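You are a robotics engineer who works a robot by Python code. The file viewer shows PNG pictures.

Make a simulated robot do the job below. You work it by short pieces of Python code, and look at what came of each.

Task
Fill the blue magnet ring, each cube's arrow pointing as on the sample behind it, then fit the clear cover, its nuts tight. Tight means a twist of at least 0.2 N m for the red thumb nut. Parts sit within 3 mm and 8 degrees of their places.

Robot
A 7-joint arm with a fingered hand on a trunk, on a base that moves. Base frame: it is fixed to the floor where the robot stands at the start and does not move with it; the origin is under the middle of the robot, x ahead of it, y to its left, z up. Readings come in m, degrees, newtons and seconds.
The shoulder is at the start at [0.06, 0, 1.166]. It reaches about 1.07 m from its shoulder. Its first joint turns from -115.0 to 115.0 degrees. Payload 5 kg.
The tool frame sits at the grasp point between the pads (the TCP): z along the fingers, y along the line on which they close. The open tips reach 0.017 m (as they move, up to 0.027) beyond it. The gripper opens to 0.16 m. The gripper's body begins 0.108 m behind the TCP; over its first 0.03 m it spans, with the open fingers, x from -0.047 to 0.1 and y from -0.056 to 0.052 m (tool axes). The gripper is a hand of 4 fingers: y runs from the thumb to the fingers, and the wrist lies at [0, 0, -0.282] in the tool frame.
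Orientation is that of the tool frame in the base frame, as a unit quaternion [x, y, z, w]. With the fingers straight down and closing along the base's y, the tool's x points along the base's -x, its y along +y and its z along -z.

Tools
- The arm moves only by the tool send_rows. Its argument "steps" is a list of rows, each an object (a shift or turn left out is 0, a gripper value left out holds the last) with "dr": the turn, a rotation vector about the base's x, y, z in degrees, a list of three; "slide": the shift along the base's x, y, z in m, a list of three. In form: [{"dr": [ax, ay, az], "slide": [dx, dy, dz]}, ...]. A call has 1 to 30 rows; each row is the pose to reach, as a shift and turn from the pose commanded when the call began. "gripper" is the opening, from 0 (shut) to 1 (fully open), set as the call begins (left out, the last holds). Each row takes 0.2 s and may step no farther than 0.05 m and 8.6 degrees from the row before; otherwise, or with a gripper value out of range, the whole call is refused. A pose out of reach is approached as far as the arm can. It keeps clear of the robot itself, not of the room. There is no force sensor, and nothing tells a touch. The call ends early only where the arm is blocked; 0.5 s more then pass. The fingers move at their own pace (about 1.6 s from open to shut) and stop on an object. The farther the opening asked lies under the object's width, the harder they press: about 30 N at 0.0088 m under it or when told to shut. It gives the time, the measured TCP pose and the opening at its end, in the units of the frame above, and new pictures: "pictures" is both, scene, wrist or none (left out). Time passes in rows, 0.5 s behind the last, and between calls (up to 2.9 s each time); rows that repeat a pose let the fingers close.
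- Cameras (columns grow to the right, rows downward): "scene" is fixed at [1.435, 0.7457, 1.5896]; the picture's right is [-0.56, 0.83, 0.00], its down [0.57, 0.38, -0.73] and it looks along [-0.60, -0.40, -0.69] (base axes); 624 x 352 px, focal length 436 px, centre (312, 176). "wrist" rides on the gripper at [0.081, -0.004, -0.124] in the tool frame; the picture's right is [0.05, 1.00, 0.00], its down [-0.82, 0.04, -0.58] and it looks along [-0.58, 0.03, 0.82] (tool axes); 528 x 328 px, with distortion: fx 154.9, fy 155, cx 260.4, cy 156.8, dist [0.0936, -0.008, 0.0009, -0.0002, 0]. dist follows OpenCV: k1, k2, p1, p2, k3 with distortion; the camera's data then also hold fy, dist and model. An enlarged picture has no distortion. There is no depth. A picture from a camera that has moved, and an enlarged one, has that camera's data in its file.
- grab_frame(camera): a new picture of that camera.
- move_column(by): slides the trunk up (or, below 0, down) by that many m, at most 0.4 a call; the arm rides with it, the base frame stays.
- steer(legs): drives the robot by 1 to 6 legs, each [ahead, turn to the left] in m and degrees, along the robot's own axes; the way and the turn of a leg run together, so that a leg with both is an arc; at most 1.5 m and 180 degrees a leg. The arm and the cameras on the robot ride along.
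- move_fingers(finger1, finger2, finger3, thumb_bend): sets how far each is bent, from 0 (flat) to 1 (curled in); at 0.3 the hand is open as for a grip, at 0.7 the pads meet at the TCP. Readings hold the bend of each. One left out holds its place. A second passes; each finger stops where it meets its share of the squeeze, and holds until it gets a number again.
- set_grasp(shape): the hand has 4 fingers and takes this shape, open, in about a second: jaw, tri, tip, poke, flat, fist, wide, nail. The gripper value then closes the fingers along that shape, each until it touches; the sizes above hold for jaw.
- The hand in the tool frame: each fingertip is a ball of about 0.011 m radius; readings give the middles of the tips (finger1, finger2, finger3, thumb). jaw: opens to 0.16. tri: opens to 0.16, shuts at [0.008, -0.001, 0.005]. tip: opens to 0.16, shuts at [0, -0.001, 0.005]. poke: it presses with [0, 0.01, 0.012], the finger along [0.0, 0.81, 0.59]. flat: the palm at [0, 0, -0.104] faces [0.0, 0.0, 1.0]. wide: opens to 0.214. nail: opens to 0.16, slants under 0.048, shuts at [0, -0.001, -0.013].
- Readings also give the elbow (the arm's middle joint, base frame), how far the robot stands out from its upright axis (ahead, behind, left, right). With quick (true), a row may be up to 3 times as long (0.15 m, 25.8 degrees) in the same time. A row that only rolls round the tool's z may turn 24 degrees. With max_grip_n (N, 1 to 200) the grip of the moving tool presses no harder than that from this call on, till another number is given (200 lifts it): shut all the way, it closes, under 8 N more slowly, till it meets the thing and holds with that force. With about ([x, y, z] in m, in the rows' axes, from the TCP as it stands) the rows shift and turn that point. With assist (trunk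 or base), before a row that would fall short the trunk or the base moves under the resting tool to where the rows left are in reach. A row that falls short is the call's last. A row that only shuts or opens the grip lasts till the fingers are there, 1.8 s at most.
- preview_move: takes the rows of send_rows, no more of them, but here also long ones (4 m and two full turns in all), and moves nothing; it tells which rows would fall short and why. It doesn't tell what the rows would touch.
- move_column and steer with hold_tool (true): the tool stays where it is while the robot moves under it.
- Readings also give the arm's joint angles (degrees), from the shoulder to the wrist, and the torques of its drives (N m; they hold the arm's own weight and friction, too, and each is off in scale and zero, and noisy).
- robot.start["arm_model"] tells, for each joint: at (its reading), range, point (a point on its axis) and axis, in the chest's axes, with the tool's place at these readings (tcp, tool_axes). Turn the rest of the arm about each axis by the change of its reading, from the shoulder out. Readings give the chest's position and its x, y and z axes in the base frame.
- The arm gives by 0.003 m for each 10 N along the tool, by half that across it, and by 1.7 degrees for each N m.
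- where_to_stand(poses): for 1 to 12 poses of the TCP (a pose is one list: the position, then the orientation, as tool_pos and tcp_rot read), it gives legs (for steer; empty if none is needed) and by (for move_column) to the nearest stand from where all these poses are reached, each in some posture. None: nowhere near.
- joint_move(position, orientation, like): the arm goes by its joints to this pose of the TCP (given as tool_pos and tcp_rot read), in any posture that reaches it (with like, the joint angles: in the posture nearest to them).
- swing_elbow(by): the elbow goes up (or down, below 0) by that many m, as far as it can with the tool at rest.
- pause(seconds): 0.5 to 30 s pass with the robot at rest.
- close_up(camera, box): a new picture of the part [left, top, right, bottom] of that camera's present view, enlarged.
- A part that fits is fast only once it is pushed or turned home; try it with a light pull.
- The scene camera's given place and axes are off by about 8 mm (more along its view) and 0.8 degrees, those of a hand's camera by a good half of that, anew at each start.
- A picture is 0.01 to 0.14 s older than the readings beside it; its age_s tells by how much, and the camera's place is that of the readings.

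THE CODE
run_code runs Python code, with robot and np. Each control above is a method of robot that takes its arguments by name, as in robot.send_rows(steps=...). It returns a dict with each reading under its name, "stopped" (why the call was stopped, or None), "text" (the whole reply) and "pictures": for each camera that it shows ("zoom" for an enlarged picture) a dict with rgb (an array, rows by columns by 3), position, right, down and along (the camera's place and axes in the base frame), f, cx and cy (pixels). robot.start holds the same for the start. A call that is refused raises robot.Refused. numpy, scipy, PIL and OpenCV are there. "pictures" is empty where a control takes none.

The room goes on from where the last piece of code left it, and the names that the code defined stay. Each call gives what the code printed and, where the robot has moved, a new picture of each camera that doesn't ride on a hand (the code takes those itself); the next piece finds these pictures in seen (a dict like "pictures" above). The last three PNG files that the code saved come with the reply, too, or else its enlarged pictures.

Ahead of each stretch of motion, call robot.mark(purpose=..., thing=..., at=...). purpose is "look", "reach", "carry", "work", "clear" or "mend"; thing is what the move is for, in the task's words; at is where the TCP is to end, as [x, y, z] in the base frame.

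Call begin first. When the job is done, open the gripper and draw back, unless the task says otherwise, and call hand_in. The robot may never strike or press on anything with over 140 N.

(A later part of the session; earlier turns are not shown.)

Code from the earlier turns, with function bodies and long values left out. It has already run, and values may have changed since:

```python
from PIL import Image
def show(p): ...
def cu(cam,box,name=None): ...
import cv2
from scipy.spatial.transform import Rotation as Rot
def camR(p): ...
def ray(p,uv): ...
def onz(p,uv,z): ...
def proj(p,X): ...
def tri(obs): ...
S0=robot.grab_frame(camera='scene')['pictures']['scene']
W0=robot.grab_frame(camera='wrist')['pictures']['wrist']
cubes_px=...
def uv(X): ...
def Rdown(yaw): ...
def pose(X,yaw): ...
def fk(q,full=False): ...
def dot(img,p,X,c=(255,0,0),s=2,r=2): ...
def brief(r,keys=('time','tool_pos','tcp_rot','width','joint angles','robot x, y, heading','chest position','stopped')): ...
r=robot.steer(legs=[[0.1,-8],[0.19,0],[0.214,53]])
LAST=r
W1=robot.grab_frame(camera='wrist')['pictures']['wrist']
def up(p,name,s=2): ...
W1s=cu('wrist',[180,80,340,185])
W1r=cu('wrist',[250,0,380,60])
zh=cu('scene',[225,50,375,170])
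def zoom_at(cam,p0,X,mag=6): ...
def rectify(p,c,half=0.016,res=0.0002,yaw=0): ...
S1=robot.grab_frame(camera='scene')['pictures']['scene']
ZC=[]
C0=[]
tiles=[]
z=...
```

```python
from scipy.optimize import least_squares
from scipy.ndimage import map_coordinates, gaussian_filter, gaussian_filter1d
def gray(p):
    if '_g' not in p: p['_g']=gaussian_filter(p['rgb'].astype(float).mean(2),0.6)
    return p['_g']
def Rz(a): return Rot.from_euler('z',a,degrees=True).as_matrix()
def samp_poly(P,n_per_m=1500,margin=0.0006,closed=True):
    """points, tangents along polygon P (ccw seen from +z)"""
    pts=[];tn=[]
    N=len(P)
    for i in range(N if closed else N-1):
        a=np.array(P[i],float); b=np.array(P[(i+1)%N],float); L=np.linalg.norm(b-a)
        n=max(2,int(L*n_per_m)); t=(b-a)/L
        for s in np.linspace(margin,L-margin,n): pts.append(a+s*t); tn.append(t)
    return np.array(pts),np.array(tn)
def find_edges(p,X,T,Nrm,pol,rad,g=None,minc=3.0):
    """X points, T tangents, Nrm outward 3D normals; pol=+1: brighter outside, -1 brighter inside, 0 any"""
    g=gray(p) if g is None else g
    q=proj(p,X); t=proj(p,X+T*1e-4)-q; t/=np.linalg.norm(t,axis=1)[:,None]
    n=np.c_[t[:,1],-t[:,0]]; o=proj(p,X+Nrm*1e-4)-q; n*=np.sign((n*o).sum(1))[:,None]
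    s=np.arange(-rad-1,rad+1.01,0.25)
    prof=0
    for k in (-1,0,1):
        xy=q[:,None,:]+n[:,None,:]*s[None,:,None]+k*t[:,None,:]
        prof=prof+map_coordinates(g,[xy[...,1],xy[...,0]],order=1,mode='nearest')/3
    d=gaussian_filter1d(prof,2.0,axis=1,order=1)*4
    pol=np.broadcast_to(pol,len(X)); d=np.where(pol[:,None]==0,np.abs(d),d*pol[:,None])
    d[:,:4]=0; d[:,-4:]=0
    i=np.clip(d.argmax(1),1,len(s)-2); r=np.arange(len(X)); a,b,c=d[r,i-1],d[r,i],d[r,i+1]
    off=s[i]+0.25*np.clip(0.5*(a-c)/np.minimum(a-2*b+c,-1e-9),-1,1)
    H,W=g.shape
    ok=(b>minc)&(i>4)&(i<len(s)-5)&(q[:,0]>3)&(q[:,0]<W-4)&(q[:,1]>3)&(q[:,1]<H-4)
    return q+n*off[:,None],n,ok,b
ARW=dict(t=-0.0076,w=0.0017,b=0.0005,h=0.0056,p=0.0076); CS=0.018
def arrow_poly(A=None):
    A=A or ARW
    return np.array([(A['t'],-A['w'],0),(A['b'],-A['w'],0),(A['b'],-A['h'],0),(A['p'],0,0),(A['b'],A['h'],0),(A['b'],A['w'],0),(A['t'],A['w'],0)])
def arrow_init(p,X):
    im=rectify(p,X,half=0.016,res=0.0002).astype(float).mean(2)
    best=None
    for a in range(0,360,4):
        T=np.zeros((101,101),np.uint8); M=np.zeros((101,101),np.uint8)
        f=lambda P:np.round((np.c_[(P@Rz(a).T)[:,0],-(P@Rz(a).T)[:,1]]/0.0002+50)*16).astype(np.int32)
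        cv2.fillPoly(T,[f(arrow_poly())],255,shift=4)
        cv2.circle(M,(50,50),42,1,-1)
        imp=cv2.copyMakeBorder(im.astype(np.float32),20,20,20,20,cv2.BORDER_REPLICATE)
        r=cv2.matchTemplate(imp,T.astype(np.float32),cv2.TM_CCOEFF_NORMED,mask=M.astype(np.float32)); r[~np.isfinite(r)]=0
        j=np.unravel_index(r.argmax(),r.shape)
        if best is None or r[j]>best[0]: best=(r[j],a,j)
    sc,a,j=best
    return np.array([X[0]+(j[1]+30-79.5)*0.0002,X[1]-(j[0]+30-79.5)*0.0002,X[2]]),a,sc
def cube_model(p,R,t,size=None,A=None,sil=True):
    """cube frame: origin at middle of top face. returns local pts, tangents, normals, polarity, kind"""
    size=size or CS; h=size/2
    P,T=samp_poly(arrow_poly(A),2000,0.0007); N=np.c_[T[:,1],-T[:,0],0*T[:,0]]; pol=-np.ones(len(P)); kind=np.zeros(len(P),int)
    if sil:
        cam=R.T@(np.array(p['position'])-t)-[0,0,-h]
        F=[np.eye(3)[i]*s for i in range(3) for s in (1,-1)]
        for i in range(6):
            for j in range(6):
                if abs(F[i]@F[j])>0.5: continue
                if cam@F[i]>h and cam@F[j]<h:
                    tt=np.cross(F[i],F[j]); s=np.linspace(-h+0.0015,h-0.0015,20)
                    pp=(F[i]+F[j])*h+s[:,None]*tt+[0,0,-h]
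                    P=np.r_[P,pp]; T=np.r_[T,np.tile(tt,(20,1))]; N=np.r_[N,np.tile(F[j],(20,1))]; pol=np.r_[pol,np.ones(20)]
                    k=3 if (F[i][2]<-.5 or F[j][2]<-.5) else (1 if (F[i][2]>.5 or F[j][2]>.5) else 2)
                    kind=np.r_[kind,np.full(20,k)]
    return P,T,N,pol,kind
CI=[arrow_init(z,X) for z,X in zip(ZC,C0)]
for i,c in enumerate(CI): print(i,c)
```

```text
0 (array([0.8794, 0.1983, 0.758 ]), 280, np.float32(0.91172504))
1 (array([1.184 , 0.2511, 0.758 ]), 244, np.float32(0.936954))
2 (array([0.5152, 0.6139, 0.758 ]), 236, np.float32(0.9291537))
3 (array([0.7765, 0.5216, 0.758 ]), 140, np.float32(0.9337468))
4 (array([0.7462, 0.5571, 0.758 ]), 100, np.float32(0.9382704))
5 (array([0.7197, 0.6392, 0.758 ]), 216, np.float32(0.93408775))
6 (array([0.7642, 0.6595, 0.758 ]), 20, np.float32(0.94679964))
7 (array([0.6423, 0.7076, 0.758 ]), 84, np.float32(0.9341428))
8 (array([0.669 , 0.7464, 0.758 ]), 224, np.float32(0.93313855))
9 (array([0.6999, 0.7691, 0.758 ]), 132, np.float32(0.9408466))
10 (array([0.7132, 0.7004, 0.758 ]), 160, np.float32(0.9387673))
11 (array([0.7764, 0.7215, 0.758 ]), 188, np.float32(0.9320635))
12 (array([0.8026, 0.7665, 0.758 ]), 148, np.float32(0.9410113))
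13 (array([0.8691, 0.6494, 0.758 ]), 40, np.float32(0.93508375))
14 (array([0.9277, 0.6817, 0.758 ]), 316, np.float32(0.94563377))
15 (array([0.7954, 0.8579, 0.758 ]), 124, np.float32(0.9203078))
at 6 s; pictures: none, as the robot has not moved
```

```python
import pickle
G=dict(rx=0.7177,ry=0.3002,rz=0.757,ra=36.1,rp=0.0935,ps=0.0188,ro=0.118,ri=0.075,zt=0.74,cs=0.018,At=-0.0076,Aw=0.0017,Ab=0.0005,Ah=0.0056,Ap=0.0076)
for i,(X,a,_) in enumerate(CI): G[f'x{i}'],G[f'y{i}'],G[f'a{i}']=X[0],X[1],float(a)
for c in 'sw':
    for k in range(6): G[f'{c}{k}']=0.0
def corr(p,d):
    """d: rotvec(deg) and shift(m) in camera axes"""
    R=camR(p); R2=R@Rot.from_rotvec(np.radians(d[:3])).as_matrix()
    q=dict(p); q['position']=np.array(p['position'])+R@np.array(d[3:]); q['right'],q['down'],q['along']=R2.T
    return q
def cam(p,G_=None,view=None):
    G_=G_ or G
    c='s' if np.linalg.norm(np.array(p['position'])-S0['position'])<0.02 else 'w'
    if view is not None and f'v{view}_0' in G_: p=corr(p,[G_[f'v{view}_{k}'] for k in range(6)])
    return corr(p,[G_[f'{c}{k}'] for k in range(6)])
def getA(G): return dict(t=G['At'],w=G['Aw'],b=G['Ab'],h=G['Ah'],p=G['Ap'])
SQ,SQT=samp_poly([(-.5,-.5,0),(.5,-.5,0),(.5,.5,0),(-.5,.5,0)],12,0.1)
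def ring_local(G,ks=range(16),circles=True):
    P=[];T=[];N=[];pol=[];kid=[]
    for k in ks:
        R=Rz(45*k); c=Rz(22.5*k)@[G['rp'],0,0]
        P.append(SQ*G['ps']@R.T+c); T.append(SQT@R.T); N.append(np.c_[SQT[:,1],-SQT[:,0],0*SQT[:,0]]@R.T); pol.append(np.ones(len(SQ))); kid.append(np.full(len(SQ),k))
    return np.vstack(P),np.vstack(T),np.vstack(N),np.concatenate(pol),np.concatenate(kid)
def ring_world(G,ks):
    P,T,N,pol,kid=ring_local(G,ks); R=Rz(G['ra'])
    return P@R.T+[G['rx'],G['ry'],G['rz']],T@R.T,N@R.T,pol
_cm={}
def cube_world(G,i,campos,key):
    # topology fixed per key
    R=Rz(G[f'a{i}']); t=np.array([G[f'x{i}'],G[f'y{i}'],G['zt']+G['cs']])
    if key not in _cm:
        P,T,N,pol,kind=cube_model({'position':campos},R,t,0.018,ARW0)
        na=(kind==0).sum(); poly=arrow_poly(ARW0)
        # barycentric on polygon edges
        W=np.zeros((na,7))
        for j in range(na):
            best=None
            for e in range(7):
                a,b=poly[e],poly[(e+1)%7]; s=np.clip((P[j]-a)@(b-a)/((b-a)@(b-a)),0,1); d=np.linalg.norm(a+s*(b-a)-P[j])
                if best is None or d<best[0]: best=(d,e,s)
            W[j,best[1]]=1-best[2]; W[j,(best[1]+1)%7]=best[2]
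        _cm[key]=(W,P[na:]/0.018,T,N,pol,kind)
    W,Ps,T,N,pol,kind=_cm[key]
    P=np.r_[W@arrow_poly(getA(G)),Ps*G['cs']]
    return P@R.T+t,T@R.T,N@R.T,pol
ARW0=dict(ARW)
OBS=[]  # (picture, view, kind, id)
def model(o,G):
    p,view,kind,id_=o
    return ring_world(G,id_) if kind=='ring' else cube_world(G,id_,p['position'],(id(p),id_))
PRI={**{f's{k}':(0,0.8 if k<3 else 0.01) for k in range(6)},**{f'w{k}':(0,0.45 if k<3 else 0.0045) for k in range(6)}}
def bundle(obs,free,rads=(6,3,2),verbose=True,sig=1.0):
    for rad in rads:
        E=[]
        for o in obs:
            gray(o[0]); X,T,N,pol=model(o,G); q,n,ok,b=find_edges(cam(o[0],G,o[1]),X,T,N,pol,rad); E.append((q,n,ok))
        def res_o(Gx,o,e): 
            q,n,ok=e; X=model(o,Gx)[0]
            return ((proj(cam(o[0],Gx,o[1]),X)-q)*n).sum(1)[ok]
        for it in range(4):
            H=np.zeros((len(free),len(free))); gvec=np.zeros(len(free)); rs=[]
            for o,e in zip(obs,E):
                r0=res_o(G,o,e); rs.append(r0)
                if len(r0)==0: continue
                isS=np.linalg.norm(np.array(o[0]['position'])-S0['position'])<0.02
                rel=[j for j,k in enumerate(free) if (k[0]==('s' if isS else 'w') and k[1:].isdigit()) or k.startswith(f'v{o[1]}_') or (o[2]=='ring' and k in('rx','ry','rz','ra','rp','ps')) or (o[2]=='cube' and (k in('zt','cs','At','Aw','Ab','Ah','Ap',f'x{o[3]}',f'y{o[3]}',f'a{o[3]}')))]
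                J=np.zeros((len(r0),len(rel)))
                for c,j in enumerate(rel):
                    k=free[j]; Gx=dict(G); Gx[k]+=1e-5; J[:,c]=(res_o(Gx,o,e)-r0)/1e-5
                w=1/(1+(r0/(0.2*rad+0.1))**2)/sig**2
                H[np.ix_(rel,rel)]+=J.T@(J*w[:,None]); gvec[rel]+=J.T@(w*r0)
            for j,k in enumerate(free):
                if k in PRI: H[j,j]+=1/PRI[k][1]**2; gvec[j]+=(G[k]-PRI[k][0])/PRI[k][1]**2
                else: H[j,j]+=1e-6
            d=-np.linalg.solve(H,gvec)
            for j,k in enumerate(free): G[k]+=d[j]
        if verbose: print(rad,[ (len(r),round(float(np.median(np.abs(r))),2)) if len(r) else None for r in rs])
    return dict(zip(free,np.sqrt(np.diag(np.linalg.inv(H)))))
def overlay(o,s=2):
    p=cam(o[0],G,o[1]); im=cv2.resize(o[0]['rgb'],None,fx=s,fy=s,interpolation=cv2.INTER_CUBIC); dot(im,p,model(o,G)[0],s=s,r=1); return im
ZR=[cu('scene',[270,150,374,208.6]),cu('scene',[270,172,374,230.6])]
OBS=[(z,None,'ring',tuple(range(16))) for z in ZR]+[(z,None,'cube',i) for i,z in enumerate(ZC)]
CUBEK=[f'{c}{i}' for i in range(16) for c in 'xya']
SHAPE=['cs','At','Aw','Ab','Ah','Ap']
sd=bundle(OBS,['rx','ry','ra','rp','ps']+SHAPE+CUBEK)
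print({k:round(G[k],5) for k in ['rx','ry','ra','rp','ps']+SHAPE})
Image.fromarray(overlay(OBS[0])).save('a.png'); Image.fromarray(overlay(OBS[8])).save('b.png')
```

```text
6 [(650, 0.32), (514, 0.3), (207, 0.25), (208, 0.27), (207, 0.21), (208, 0.19), (208, 0.2), (208, 0.17), (208, 0.2), (208, 0.19), (208, 0.19), (208, 0.23), (208, 0.21), (208, 0.19), (208, 0.19), (208, 0.15), (208, 0.23), (208, 0.26)]
3 [(670, 0.32), (520, 0.3), (208, 0.24), (208, 0.26), (208, 0.2), (208, 0.18), (208, 0.2), (208, 0.18), (208, 0.18), (208, 0.18), (208, 0.19), (208, 0.23), (208, 0.2), (208, 0.19), (208, 0.18), (208, 0.17), (208, 0.23), (208, 0.24)]
2 [(668, 0.33), (516, 0.29), (208, 0.23), (208, 0.26), (208, 0.2), (208, 0.18), (208, 0.19), (208, 0.17), (208, 0.17), (208, 0.17), (208, 0.19), (208, 0.22), (208, 0.2), (208, 0.19), (208, 0.18), (208, 0.17), (208, 0.22), (208, 0.23)]
{'rx': np.float64(0.71771), 'ry': np.float64(0.30027), 'ra': np.float64(36.12013), 'rp': np.float64(0.09343), 'ps': np.float64(0.01868), 'cs': np.float64(0.01729), 'At': np.float64(-0.00767), 'Aw': np.float64(0.00173), 'Ab': np.float64(0.00105), 'Ah': np.float64(0.00567), 'Ap': np.float64(0.00782)}
at 6 s; pictures: a.png, b.png
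```

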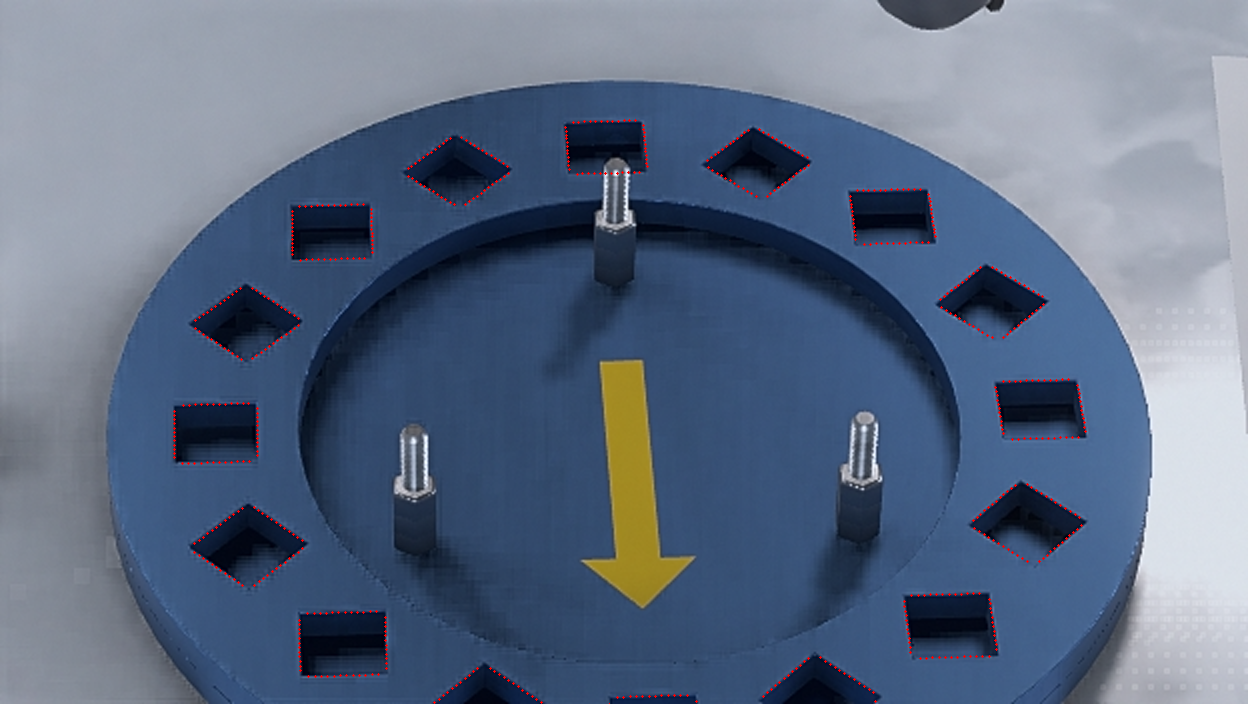

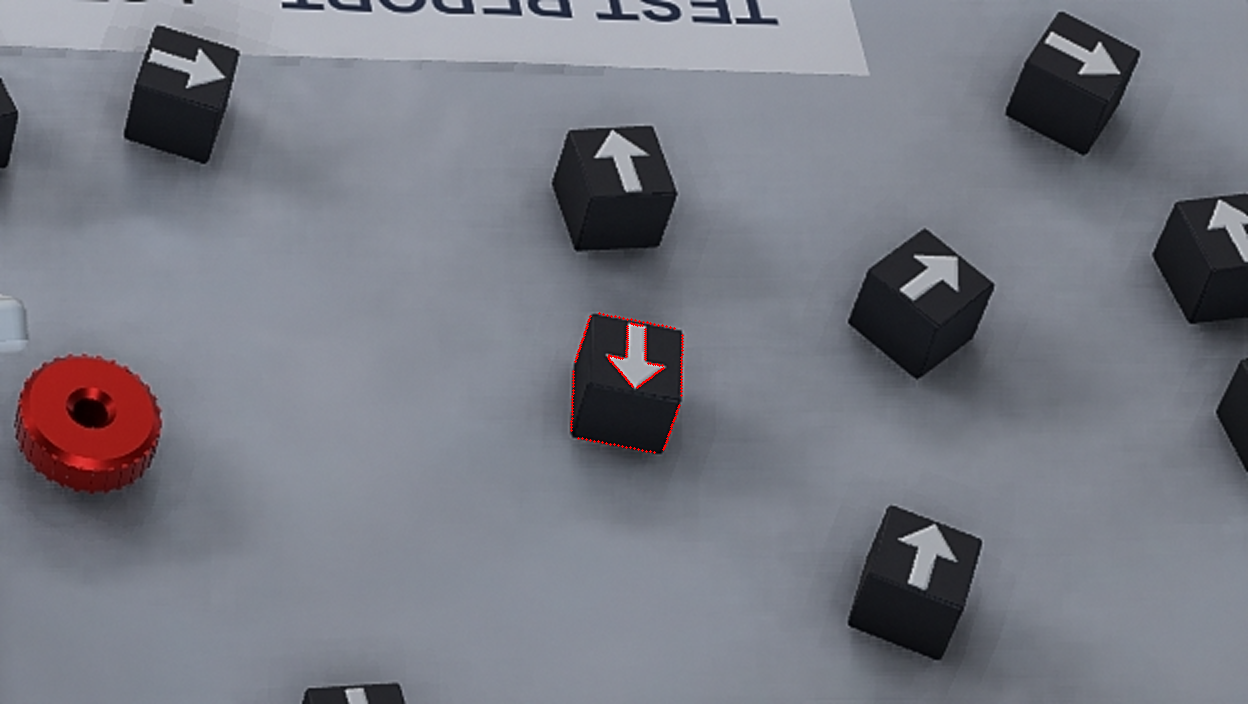

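```python
ARW.update(getA(G))
def cpos(i,G_=None): G_=G_ or G; return np.array([G_[f'x{i}'],G_[f'y{i}'],G_['zt']+G_['cs']])
def ppos(k,G_=None): G_=G_ or G; return np.array([G_['rx'],G_['ry'],G_['rz']])+Rz(G_['ra']+22.5*k)@[G_['rp'],0,0]
WZ1={}; tiles=[]
for i in [1,2,3,4,5,7,8,10,13,14]:
    z=zoom_at('wrist',W1,cpos(i)); WZ1[i]=z; X,a,sc=arrow_init(z,cpos(i)); print(i,X-cpos(i),a-G[f'a{i}'],sc,z['f']); tiles.append(rectify(z,cpos(i),half=0.024,res=0.0003))
WZ1r=[zoom_at('wrist',W1,ppos(k),5) for k in (-2,1)]
Image.fromarray(np.vstack([np.hstack(tiles[:5]),np.hstack(tiles[5:])])).save('a.png')
Image.fromarray(np.vstack([overlay((z,None,'ring',tuple(range(-4,5))),1) for z in WZ1r])).save('b.png')
```

```text
1 [-0.0003  0.0027  0.    ] 0.15035980707924068 0.9637634 949.0
2 [-0.0027  0.0099  0.    ] -103.01899121810587 0.27284065 1004.1
3 [-0.0091  0.0051  0.    ] 1.5768981008170613 0.95918864 950.3
4 [-0.0099  0.0059  0.    ] -0.2235288226949308 0.9491495 949.0
5 [-0.0099  0.0085  0.    ] 6.486947261975274 0.5655843 951.7
7 [-0.0049 -0.0001  0.    ] 43.125425279989486 0.317078 970.0
8 [0.0067 0.0047 0.    ] 77.95932664343505 0.30419195 972.9
10 [0.0047 0.0093 0.    ] 155.42983966758382 0.56414866 960.1
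13 [-0.0075  0.0079  0.    ] -1.687125142494665 0.9528837 936.7
14 [-0.0063  0.0085  0.    ] 0.39428665807400876 0.95079505 935.4
at 6 s; pictures: a.png, b.png
```

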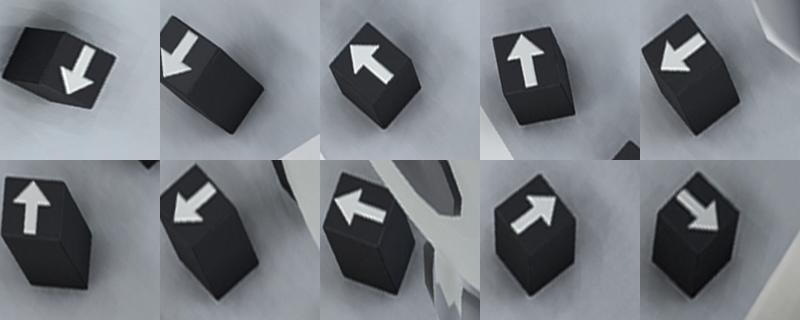

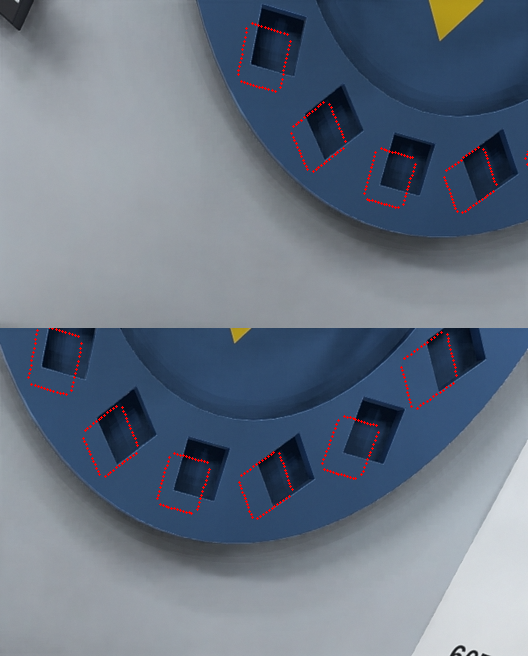

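```python
def arrow_find(p,X,a0,half=0.03,da=8):
    res=0.0002; im=rectify(p,X,half=half,res=res).astype(np.float32).mean(2); n=im.shape[0]; best=None
    for a in np.arange(a0-da,a0+da+.1,2):
        T=np.zeros((101,101),np.uint8); M=np.zeros((101,101),np.uint8); P=arrow_poly()@Rz(a).T
        cv2.fillPoly(T,[np.round((np.c_[P[:,0],-P[:,1]]/res+50)*16).astype(np.int32)],255,shift=4); cv2.circle(M,(50,50),42,1,-1)
        r=cv2.matchTemplate(im,T.astype(np.float32),cv2.TM_CCOEFF_NORMED,mask=M.astype(np.float32)); r[~np.isfinite(r)]=0; r[r>1.001]=0
        j=np.unravel_index(r.argmax(),r.shape)
        if best is None or r[j]>best[0]: best=(r[j],a,j)
    sc,a,j=best
    return np.array([X[0]+(j[1]+50-(n-1)/2)*res,X[1]-(j[0]+50-(n-1)/2)*res,X[2]]),a,sc
PO=[]
for i in range(16): PO.append((ZC[i],None,('c',i),proj(ZC[i],cpos(i))))
for k in range(0,16,2): PO.append((ZR[0],None,('p',k),proj(ZR[0],ppos(k))))
for i,z in WZ1.items():
    X,a,sc=arrow_find(z,cpos(i),G[f'a{i}']); print(i,X-cpos(i),sc)
    if sc>0.85: PO.append((z,1,('c',i),proj(z,X)))
for k,q in [(-2,(62,40)),(-1,(130,108)),(0,(203,142)),(1,(284,139)),(2,(375,102))]: PO.append((WZ1r[1],1,('p',k),np.array(q,float)))
def addview(v,sr=0.08,st=0.0006):
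    for k in range(6): G.setdefault(f'v{v}_{k}',0.0); PRI[f'v{v}_{k}']=(0,sr if k<3 else st)
    return [f'v{v}_{k}' for k in range(6)]
VK=addview(1)
CAMK=[f'{c}{k}' for c in 'sw' for k in range(6)]
free=['rx','ry','rz','ra','rp','zt']+[f'{c}{i}' for i in range(16) for c in 'xy']+CAMK+VK
def f(x):
    Gx=dict(G); Gx.update(zip(free,x)); r=[]
    for p,v,(t,i),q in PO: r+=list((proj(cam(p,Gx,v),cpos(i,Gx) if t=='c' else ppos(i,Gx))-q)/1.0)
    r+=[(Gx[k]-PRI[k][0])/PRI[k][1] for k in free if k in PRI]; r.append((Gx['rz']-Gx['zt']-0.017)/0.002)
    return np.array(r)
s=least_squares(f,[G[k] for k in free],x_scale='jac'); G.update(zip(free,s.x)); print(np.abs(s.fun).max())
print({k:round(G[k],4) for k in ['rx','ry','rz','ra','rp','zt']+CAMK})
OBS+=[(z,1,'cube',i) for i,z in WZ1.items() if i!=10]+[(z,1,'ring',tuple(range(-4,5))) for z in WZ1r]
RINGK=['rx','ry','rz','ra','rp','ps']
sd=bundle(OBS,RINGK+['zt']+SHAPE+CUBEK+CAMK+VK,rads=(5,3,2))
def rep(keys,sd=None): print({k:(round(float(G[k]),5),round(float(sd[k]),5) if sd and k in sd else None) for k in keys})
rep(RINGK+['zt']+SHAPE+CAMK,sd)
```

```text
1 [-0.0003  0.0027  0.    ] 0.9637634
2 [-0.0185  0.0073  0.    ] 0.96654755
3 [-0.0091  0.0053  0.    ] 0.95921195
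4 [-0.0101  0.0059  0.    ] 0.96350634
5 [-0.0115  0.0079  0.    ] 0.960735
7 [-0.0145  0.0097  0.    ] 0.95765454
8 [-0.0141  0.0107  0.    ] 0.95732164
10 [-0.0123  0.0095  0.    ] 0.9548219
13 [-0.0075  0.0079  0.    ] 0.960745
14 [-0.0065  0.0085  0.    ] 0.94850975
12.946834943278873
{'rx': np.float64(0.7223), 'ry': np.float64(0.2999), 'rz': np.float64(0.7664), 'ra': np.float64(37.6294), 'rp': np.float64(0.0924), 'zt': np.float64(0.7501), 's0': np.float64(-0.1814), 's1': np.float64(-0.3448), 's2': np.float64(-0.289), 's3': np.float64(0.0042), 's4': np.float64(-0.0078), 's5': np.float64(-0.0018), 'w0': np.float64(-0.4963), 'w1': np.float64(-0.6584), 'w2': np.float64(-0.1529), 'w3': np.float64(-0.001), 'w4': np.float64(-0.0003), 'w5': np.float64(0.0015)}
5 [(647, 0.15), (511, 0.15), (208, 0.21), (208, 0.3), (208, 0.19), (208, 0.22), (208, 0.25), (208, 0.13), (208, 0.17), (208, 0.22), (208, 0.16), (208, 0.24), (208, 0.2), (208, 0.19), (208, 0.2), (208, 0.14), (208, 0.18), (208, 0.23), (208, 0.09), (208, 0.27), (208, 0.1), (208, 0.12), (208, 0.11), (208, 0.2), (208, 0.09), (208, 0.13), (204, 0.13), (120, 0.2), (200, 0.16)]
3 [(669, 0.17), (522, 0.16), (208, 0.2), (208, 0.31), (208, 0.19), (208, 0.21), (208, 0.25), (208, 0.14), (208, 0.16), (208, 0.21), (208, 0.16), (208, 0.24), (208, 0.2), (208, 0.19), (208, 0.2), (208, 0.15), (208, 0.18), (208, 0.23), (208, 0.09), (208, 0.26), (208, 0.09), (208, 0.12), (208, 0.1), (208, 0.2), (208, 0.1), (208, 0.13), (208, 0.11), (192, 0.18), (254, 0.16)]
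2 [(669, 0.16), (513, 0.16), (208, 0.19), (208, 0.31), (208, 0.18), (208, 0.2), (208, 0.24), (208, 0.13), (208, 0.15), (208, 0.21), (208, 0.16), (208, 0.24), (208, 0.2), (208, 0.18), (208, 0.21), (208, 0.15), (208, 0.18), (208, 0.23), (208, 0.09), (208, 0.26), (208, 0.09), (208, 0.12), (208, 0.1), (208, 0.19), (208, 0.1), (208, 0.12), (208, 0.11), (192, 0.19), (249, 0.16)]
{'rx': (0.71427, 0.00533), 'ry': (0.2997, 0.00455), 'rz': (0.76426, 0.00799), 'ra': (36.4437, 0.3617), 'rp': (0.09339, 0.00126), 'ps': (0.01862, 0.00025), 'zt': (0.74912, 0.00816), 'cs': (0.01723, 0.00023), 'At': (-0.00768, 0.00011), 'Aw': (0.00173, 3e-05), 'Ab': (0.00103, 3e-05), 'Ah': (0.0057, 9e-05), 'Ap': (0.00781, 0.00012), 's0': (0.11156, 0.01524), 's1': (0.08572, 0.2631), 's2': (-0.33459, 0.24847), 's3': (-0.00042, 0.00562), 's4': (-0.00495, 0.00477), 's5': (-0.00135, 0.0097), 'w0': (-0.20878, 0.08191), 'w1': (-0.29259, 0.21792), 'w2': (-0.14982, 0.29628), 'w3': (-4e-05, 0.00418), 'w4': (-0.00013, 0.00449), 'w5': (0.00103, 0.00411)}
at 6 s; pictures: none, as the robot has not moved
```

```python
robot.mark(purpose='reach',thing='first cube',at=[float(v) for v in cpos(3)])
r=robot.set_grasp(shape='tip'); print(r['text'])
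W=robot.grab_frame(camera='wrist')['pictures']['wrist']; up(W,'a.png')
zh=cu('scene',[225,50,395,170]); up(zh,'b.png')
```

```text
time: 7.2
tool_pos: [0.9175, 0.3659, 1.0848]
tcp_rot: [-0.387, 0.922, 0.0, -0.001]
width: 0.1598
shape: tip
bend: [0.06, 0.3, 0.06, 0.25]
fingertips: [[0.0301, 0.1176, -0.0091], [0.0001, 0.09, 0.0061], [-0.0293, 0.1178, -0.0091], [0.0002, -0.093, 0.0037]]
joint angles: [10.8, 19.4, 2.0, 112.4, -15.9, 56.4, -113.3]
joint torques: [2.1, -23.21, 1.92, -8.13, -0.16, 0.22, -0.25]
elbow: [0.6625, 0.1745, 1.597]
trunk travel left (down, up): [-0.855, 0.135]
robot x, y, heading: [0.4877, 0.0307, 45.3]
stands out: [0.6, 0.302, 0.345, 0.345]
chest position: [0.4853, 0.0334, 1.2463]
chest axes: [[0.7004, 0.7138, -0.0001], [-0.7138, 0.7004, 0.0], [0.0, 0.0001, 1.0]]
at 7 s; pictures: scene, a.png, b.png
```

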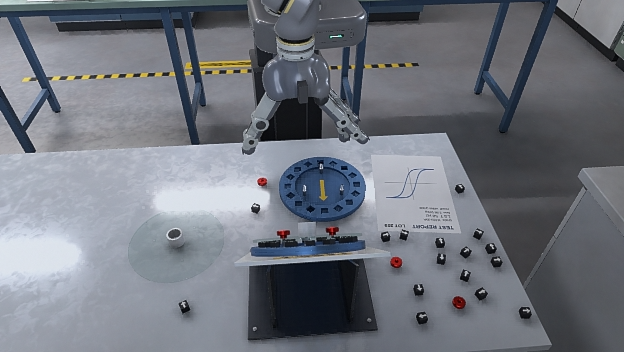

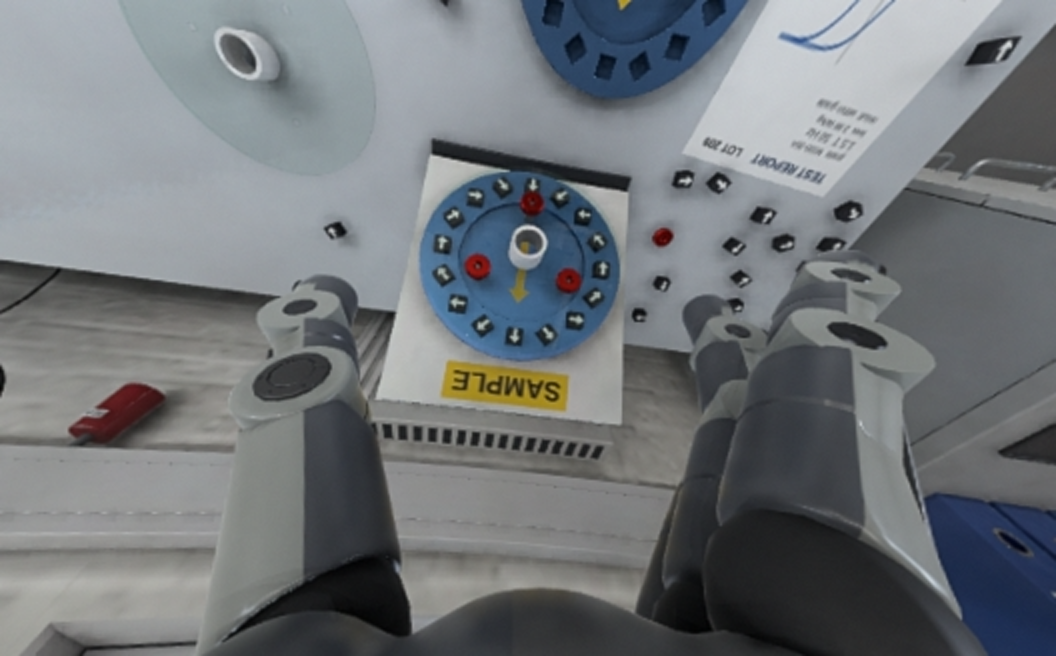

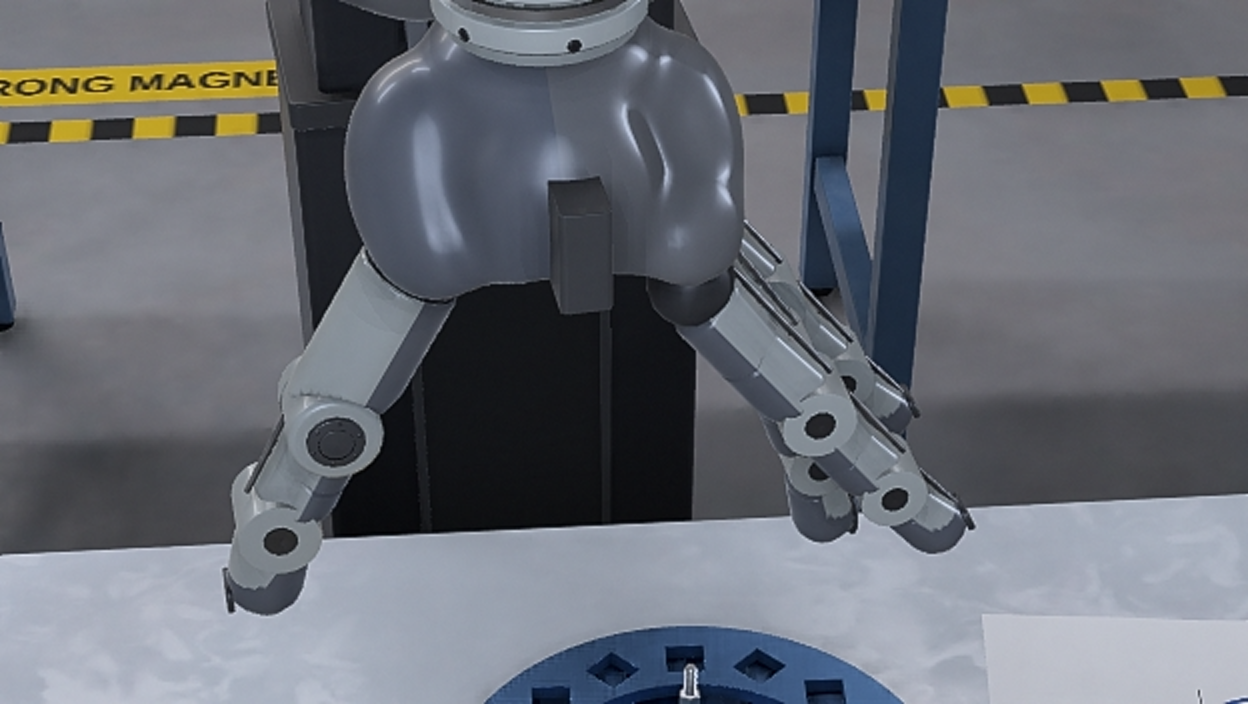

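```python
CMD={'p':np.array([0.9179,0.3656,1.0846]),'R':Rdown(45.55)}
LOG=[]
def yaw_of(R): y=R.apply([0,1,0]); return np.degrees(np.arctan2(y[1],y[0]))-90
def dense(pts,blend=0.04,n=60):
    pts=[np.array(p,float) for p in pts]; out=[pts[0]]
    def line(a,b): 
        for t in np.linspace(0,1,n)[1:]: out.append(a+(b-a)*t)
    for i in range(1,len(pts)-1):
        a,b,c=pts[i-1],pts[i],pts[i+1]; la,lc=np.linalg.norm(b-a),np.linalg.norm(c-b)
        bl=blend[i-1] if np.ndim(blend) else blend
        ra=min(bl,la*(0.6 if i==1 else 0.5)); rc=min(bl*2,lc*(0.6 if i==len(pts)-2 else 0.5))
        if i==len(pts)-2 and i>1: ra=min(bl*2,la*0.5); rc=min(bl,lc*0.6)
        p0=b+(a-b)/la*ra; p2=b+(c-b)/lc*rc; line(out[-1],p0)
        for t in np.linspace(0,1,n)[1:]: out.append((1-t)**2*p0+2*t*(1-t)*b+t*t*p2)
    line(out[-1],pts[-1]); return np.array(out)
def plan(pts,R1=None,dyaw=None,blend=0.04,r0=0.0,r1=0.0,v0=0.015,v1=0.008,vmax=0.045,start=None,amax=8.0):
    """path from the commanded pose through pts; turn spread between r0 m after the start and r1 m before the end"""
    st=start or CMD; R0=st['R']; R1=R0 if R1 is None else R1
    D=dense([st['p']]+list(pts),blend); ds=np.linalg.norm(np.diff(D,axis=0),axis=1); s=np.r_[0,np.cumsum(ds)]; L=s[-1]
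    if L<1e-6: t=np.linspace(0,1,len(D))
    else: t=np.clip((s-r0)/max(L-r0-r1,1e-6),0,1)
    t=0.6*t+0.4*(3*t*t-2*t**3)
    if dyaw is None: dyaw=(yaw_of(R1)-yaw_of(R0)+180)%360-180
    rem=(R1*(Rot.from_euler('z',dyaw,degrees=True)*R0).inv()).as_rotvec()
    Rs=lambda t: Rot.from_rotvec(np.outer(t,rem))*Rot.from_rotvec(np.outer(t,[0,0,np.radians(dyaw)]))*R0
    RR=Rs(t); da=np.degrees((RR[1:]*RR[:-1].inv()).magnitude()); sm=(s[1:]+s[:-1])/2
    v=np.minimum(vmax,np.minimum(np.sqrt(v0**2+0.022*sm),np.sqrt(v1**2+0.012*(L-sm))))
    c=np.r_[0,np.cumsum(np.maximum(ds/v,da/amax)+1e-9)]; N=max(1,int(np.ceil(c[-1]-1e-3)))
    cc=np.linspace(0,c[-1],N+1)[1:]
    P=np.c_[[np.interp(cc,c,D[:,k]) for k in range(3)]].T; Rr=Rs(np.interp(cc,c,t))
    return [(P[i],Rr[i]) for i in range(N)]
def rows_of(path,st=None):
    st=st or CMD
    return [{'dr':[float(v) for v in np.degrees((R*st['R'].inv()).as_rotvec())],'slide':[float(v) for v in p-st['p']]} for p,R in path]
def send(path,quiet=False,**kw):
    global LAST
    for i in range(0,len(path),30):
        part=path[i:i+30]; r=robot.send_rows(steps=rows_of(part),**kw); kw.pop('gripper',None)
        CMD['p'],CMD['R']=np.array(part[-1][0]),part[-1][1]; LAST=r
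        e=np.array(r['tool_pos'])-CMD['p']; er=np.degrees((Rot.from_quat(r['tcp_rot'])*CMD['R'].inv()).as_rotvec())
        LOG.append((CMD['p'].copy(),CMD['R'],r))
        if not quiet: print(f"t={r['time']} n={len(part)} at {CMD['p']} yaw {yaw_of(CMD['R']):.1f} err mm {np.round(e*1000,1)} deg {np.round(er,2)} w={r['width']} q={r['joint angles']} chest z {r['chest position'][2]}")
        if r['stopped']: print('STOPPED',r['text']); raise RuntimeError('stopped')
    return r
def preview(path):
    return robot.preview_move(steps=rows_of(path[:30]))['text']
path=plan([cpos(0)+[0,0,0.11]],Rdown(G['a0']-270))
print(len(path),preview(path))
robot.mark(purpose='reach',thing='cube right of the ring',at=[float(v) for v in cpos(0)])
r=send(path,gripper=0.2); print(r['fingertips'],r['bend'])
W2=robot.grab_frame(camera='wrist')['pictures']['wrist']; up(W2,'a.png')
zh=zoom_at('scene',S1,CMD['p']+[0,0,0.03],4); up(zh,'b.png')
```

```text
10 every row is in reach
fingertips at the last pose, as now bent (base frame): [[0.822, 0.308, 0.885], [0.858, 0.287, 0.87], [0.881, 0.321, 0.885], [0.897, 0.109, 0.872]]
t=9.7 n=10 at [0.8776 0.2001 0.8764] yaw 12.5 err mm [-0.9 -1.3 -1.9] deg [-0.02  0.23  0.02] w=0.0363 q=[24.2, 36.0, -2.0, 133.3, 3.1, 12.8, -92.3] chest z 1.2463
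[[0.031, 0.1187, -0.0104], [0.0001, 0.0241, 0.0055], [-0.0298, 0.1193, -0.0102], [0.0003, -0.0341, 0.004]] [0.05, 0.63, 0.05, 0.59]
at 10 s; pictures: scene, a.png, b.png
```

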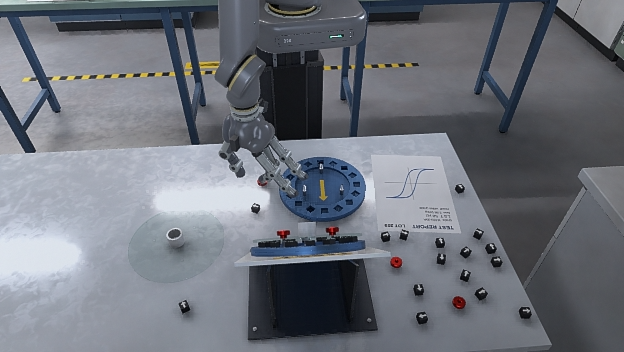

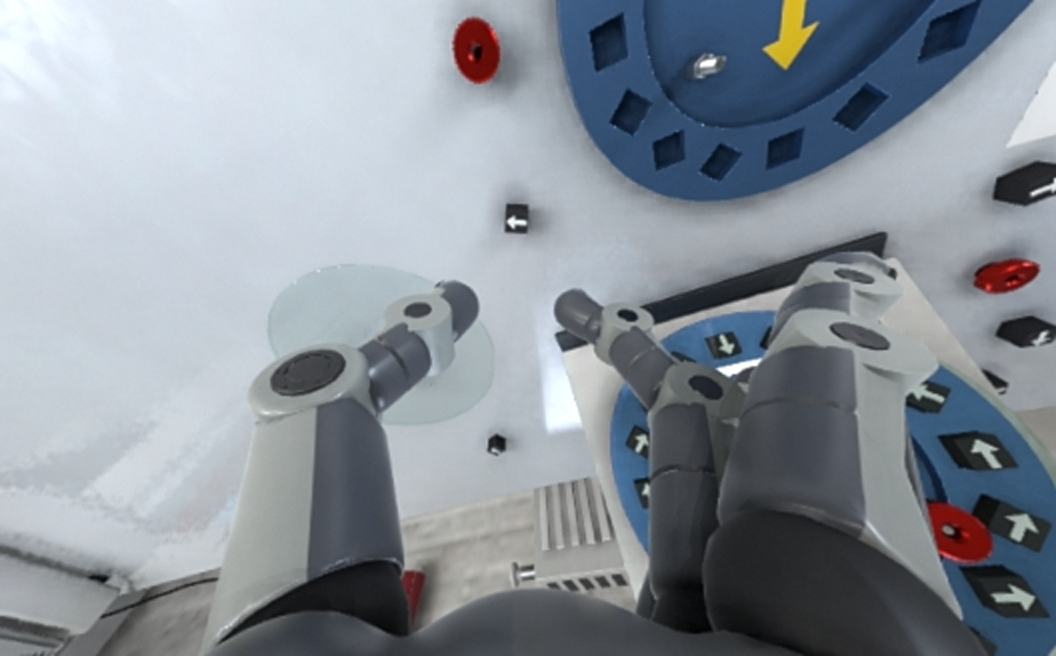

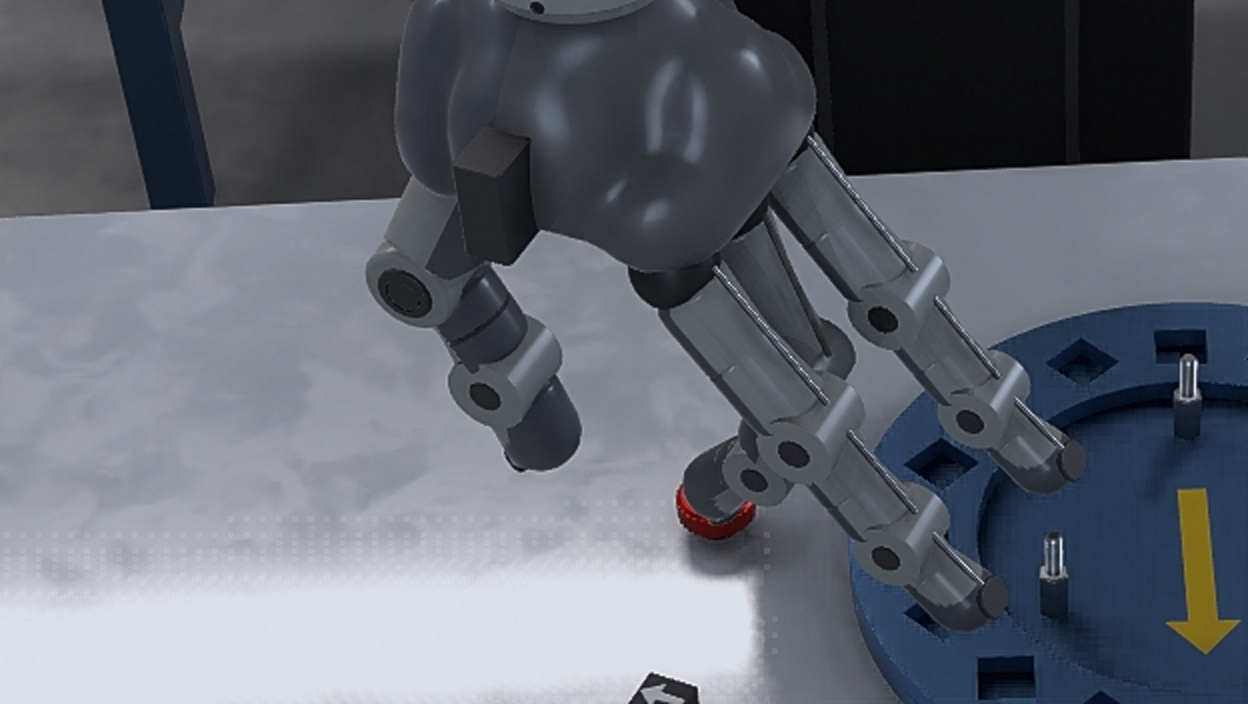

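```python
r=robot.grab_frame(camera='wrist'); print(r['text'], [k for k in r])
W2=r['pictures']['wrist']; show(W2)
def tool_of(p):
    """tool pose that the picture's camera data imply"""
    Rc=camR(p)@RCT.T; return np.array(p['position'])-Rc@PCT, Rc
# camera in tool frame, from the start data
R0=Rot.from_quat(robot.start['tcp_rot']).as_matrix(); RCT=R0.T@camR(W0); PCT=R0.T@(W0['position']-np.array(robot.start['tool_pos'])); print(RCT.T,PCT)
for W_,rr in [(W2,LAST)]:
    R_=Rot.from_quat(rr['tcp_rot']).as_matrix(); print((R_.T@camR(W_)).T,R_.T@(W_['position']-np.array(rr['tool_pos'])))
zt_=cu('wrist',[205,120,335,200]); up(zt_,'a.png')
W2c={i:zoom_at('wrist',W2,cpos(i)) for i in (0,1,3)}
W2r=[zoom_at('wrist',W2,ppos(k),4) for k in (-3,0)]
Image.fromarray(np.vstack([np.hstack([overlay((z,None,'ring',tuple(range(-5,3))),1) for z in W2r]),np.hstack([overlay((W2c[i],None,'cube',i),1) for i in (0,1)])])).save('b.png')
zh=zoom_at('scene',S1,CMD['p']+[0,0,0.01],6); up(zh,'c.png')
```

```text
taken ['stopped', 'text', 'taken', 'pictures']
{'position': array([0.7975, 0.1774, 0.9991]), 'right': array([-0.2661,  0.9639, -0.0007]), 'down': array([0.7887, 0.2181, 0.5748]), 'along': array([ 0.5541,  0.1524, -0.8183]), 'f': 154.9, 'cx': 260.4, 'cy': 156.8, 'fy': 155.0, 'dist': array([ 0.0936, -0.008 ,  0.0009, -0.0002,  0.    ]), 'model': 'radial', 'age_s': 0.034, 'rgb': (328, 528, 3)}
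[[ 0.0513  0.9987 -0.0001]
 [-0.8166  0.0419 -0.5757]
 [-0.5749  0.0296  0.8177]] [ 0.0801 -0.0049 -0.1246]
[[ 0.0509  0.9987  0.0013]
 [-0.815   0.0423 -0.578 ]
 [-0.5773  0.0283  0.816 ]] [ 0.0825 -0.0037 -0.1243]
at 10 s; pictures: a.png, b.png, c.png
```

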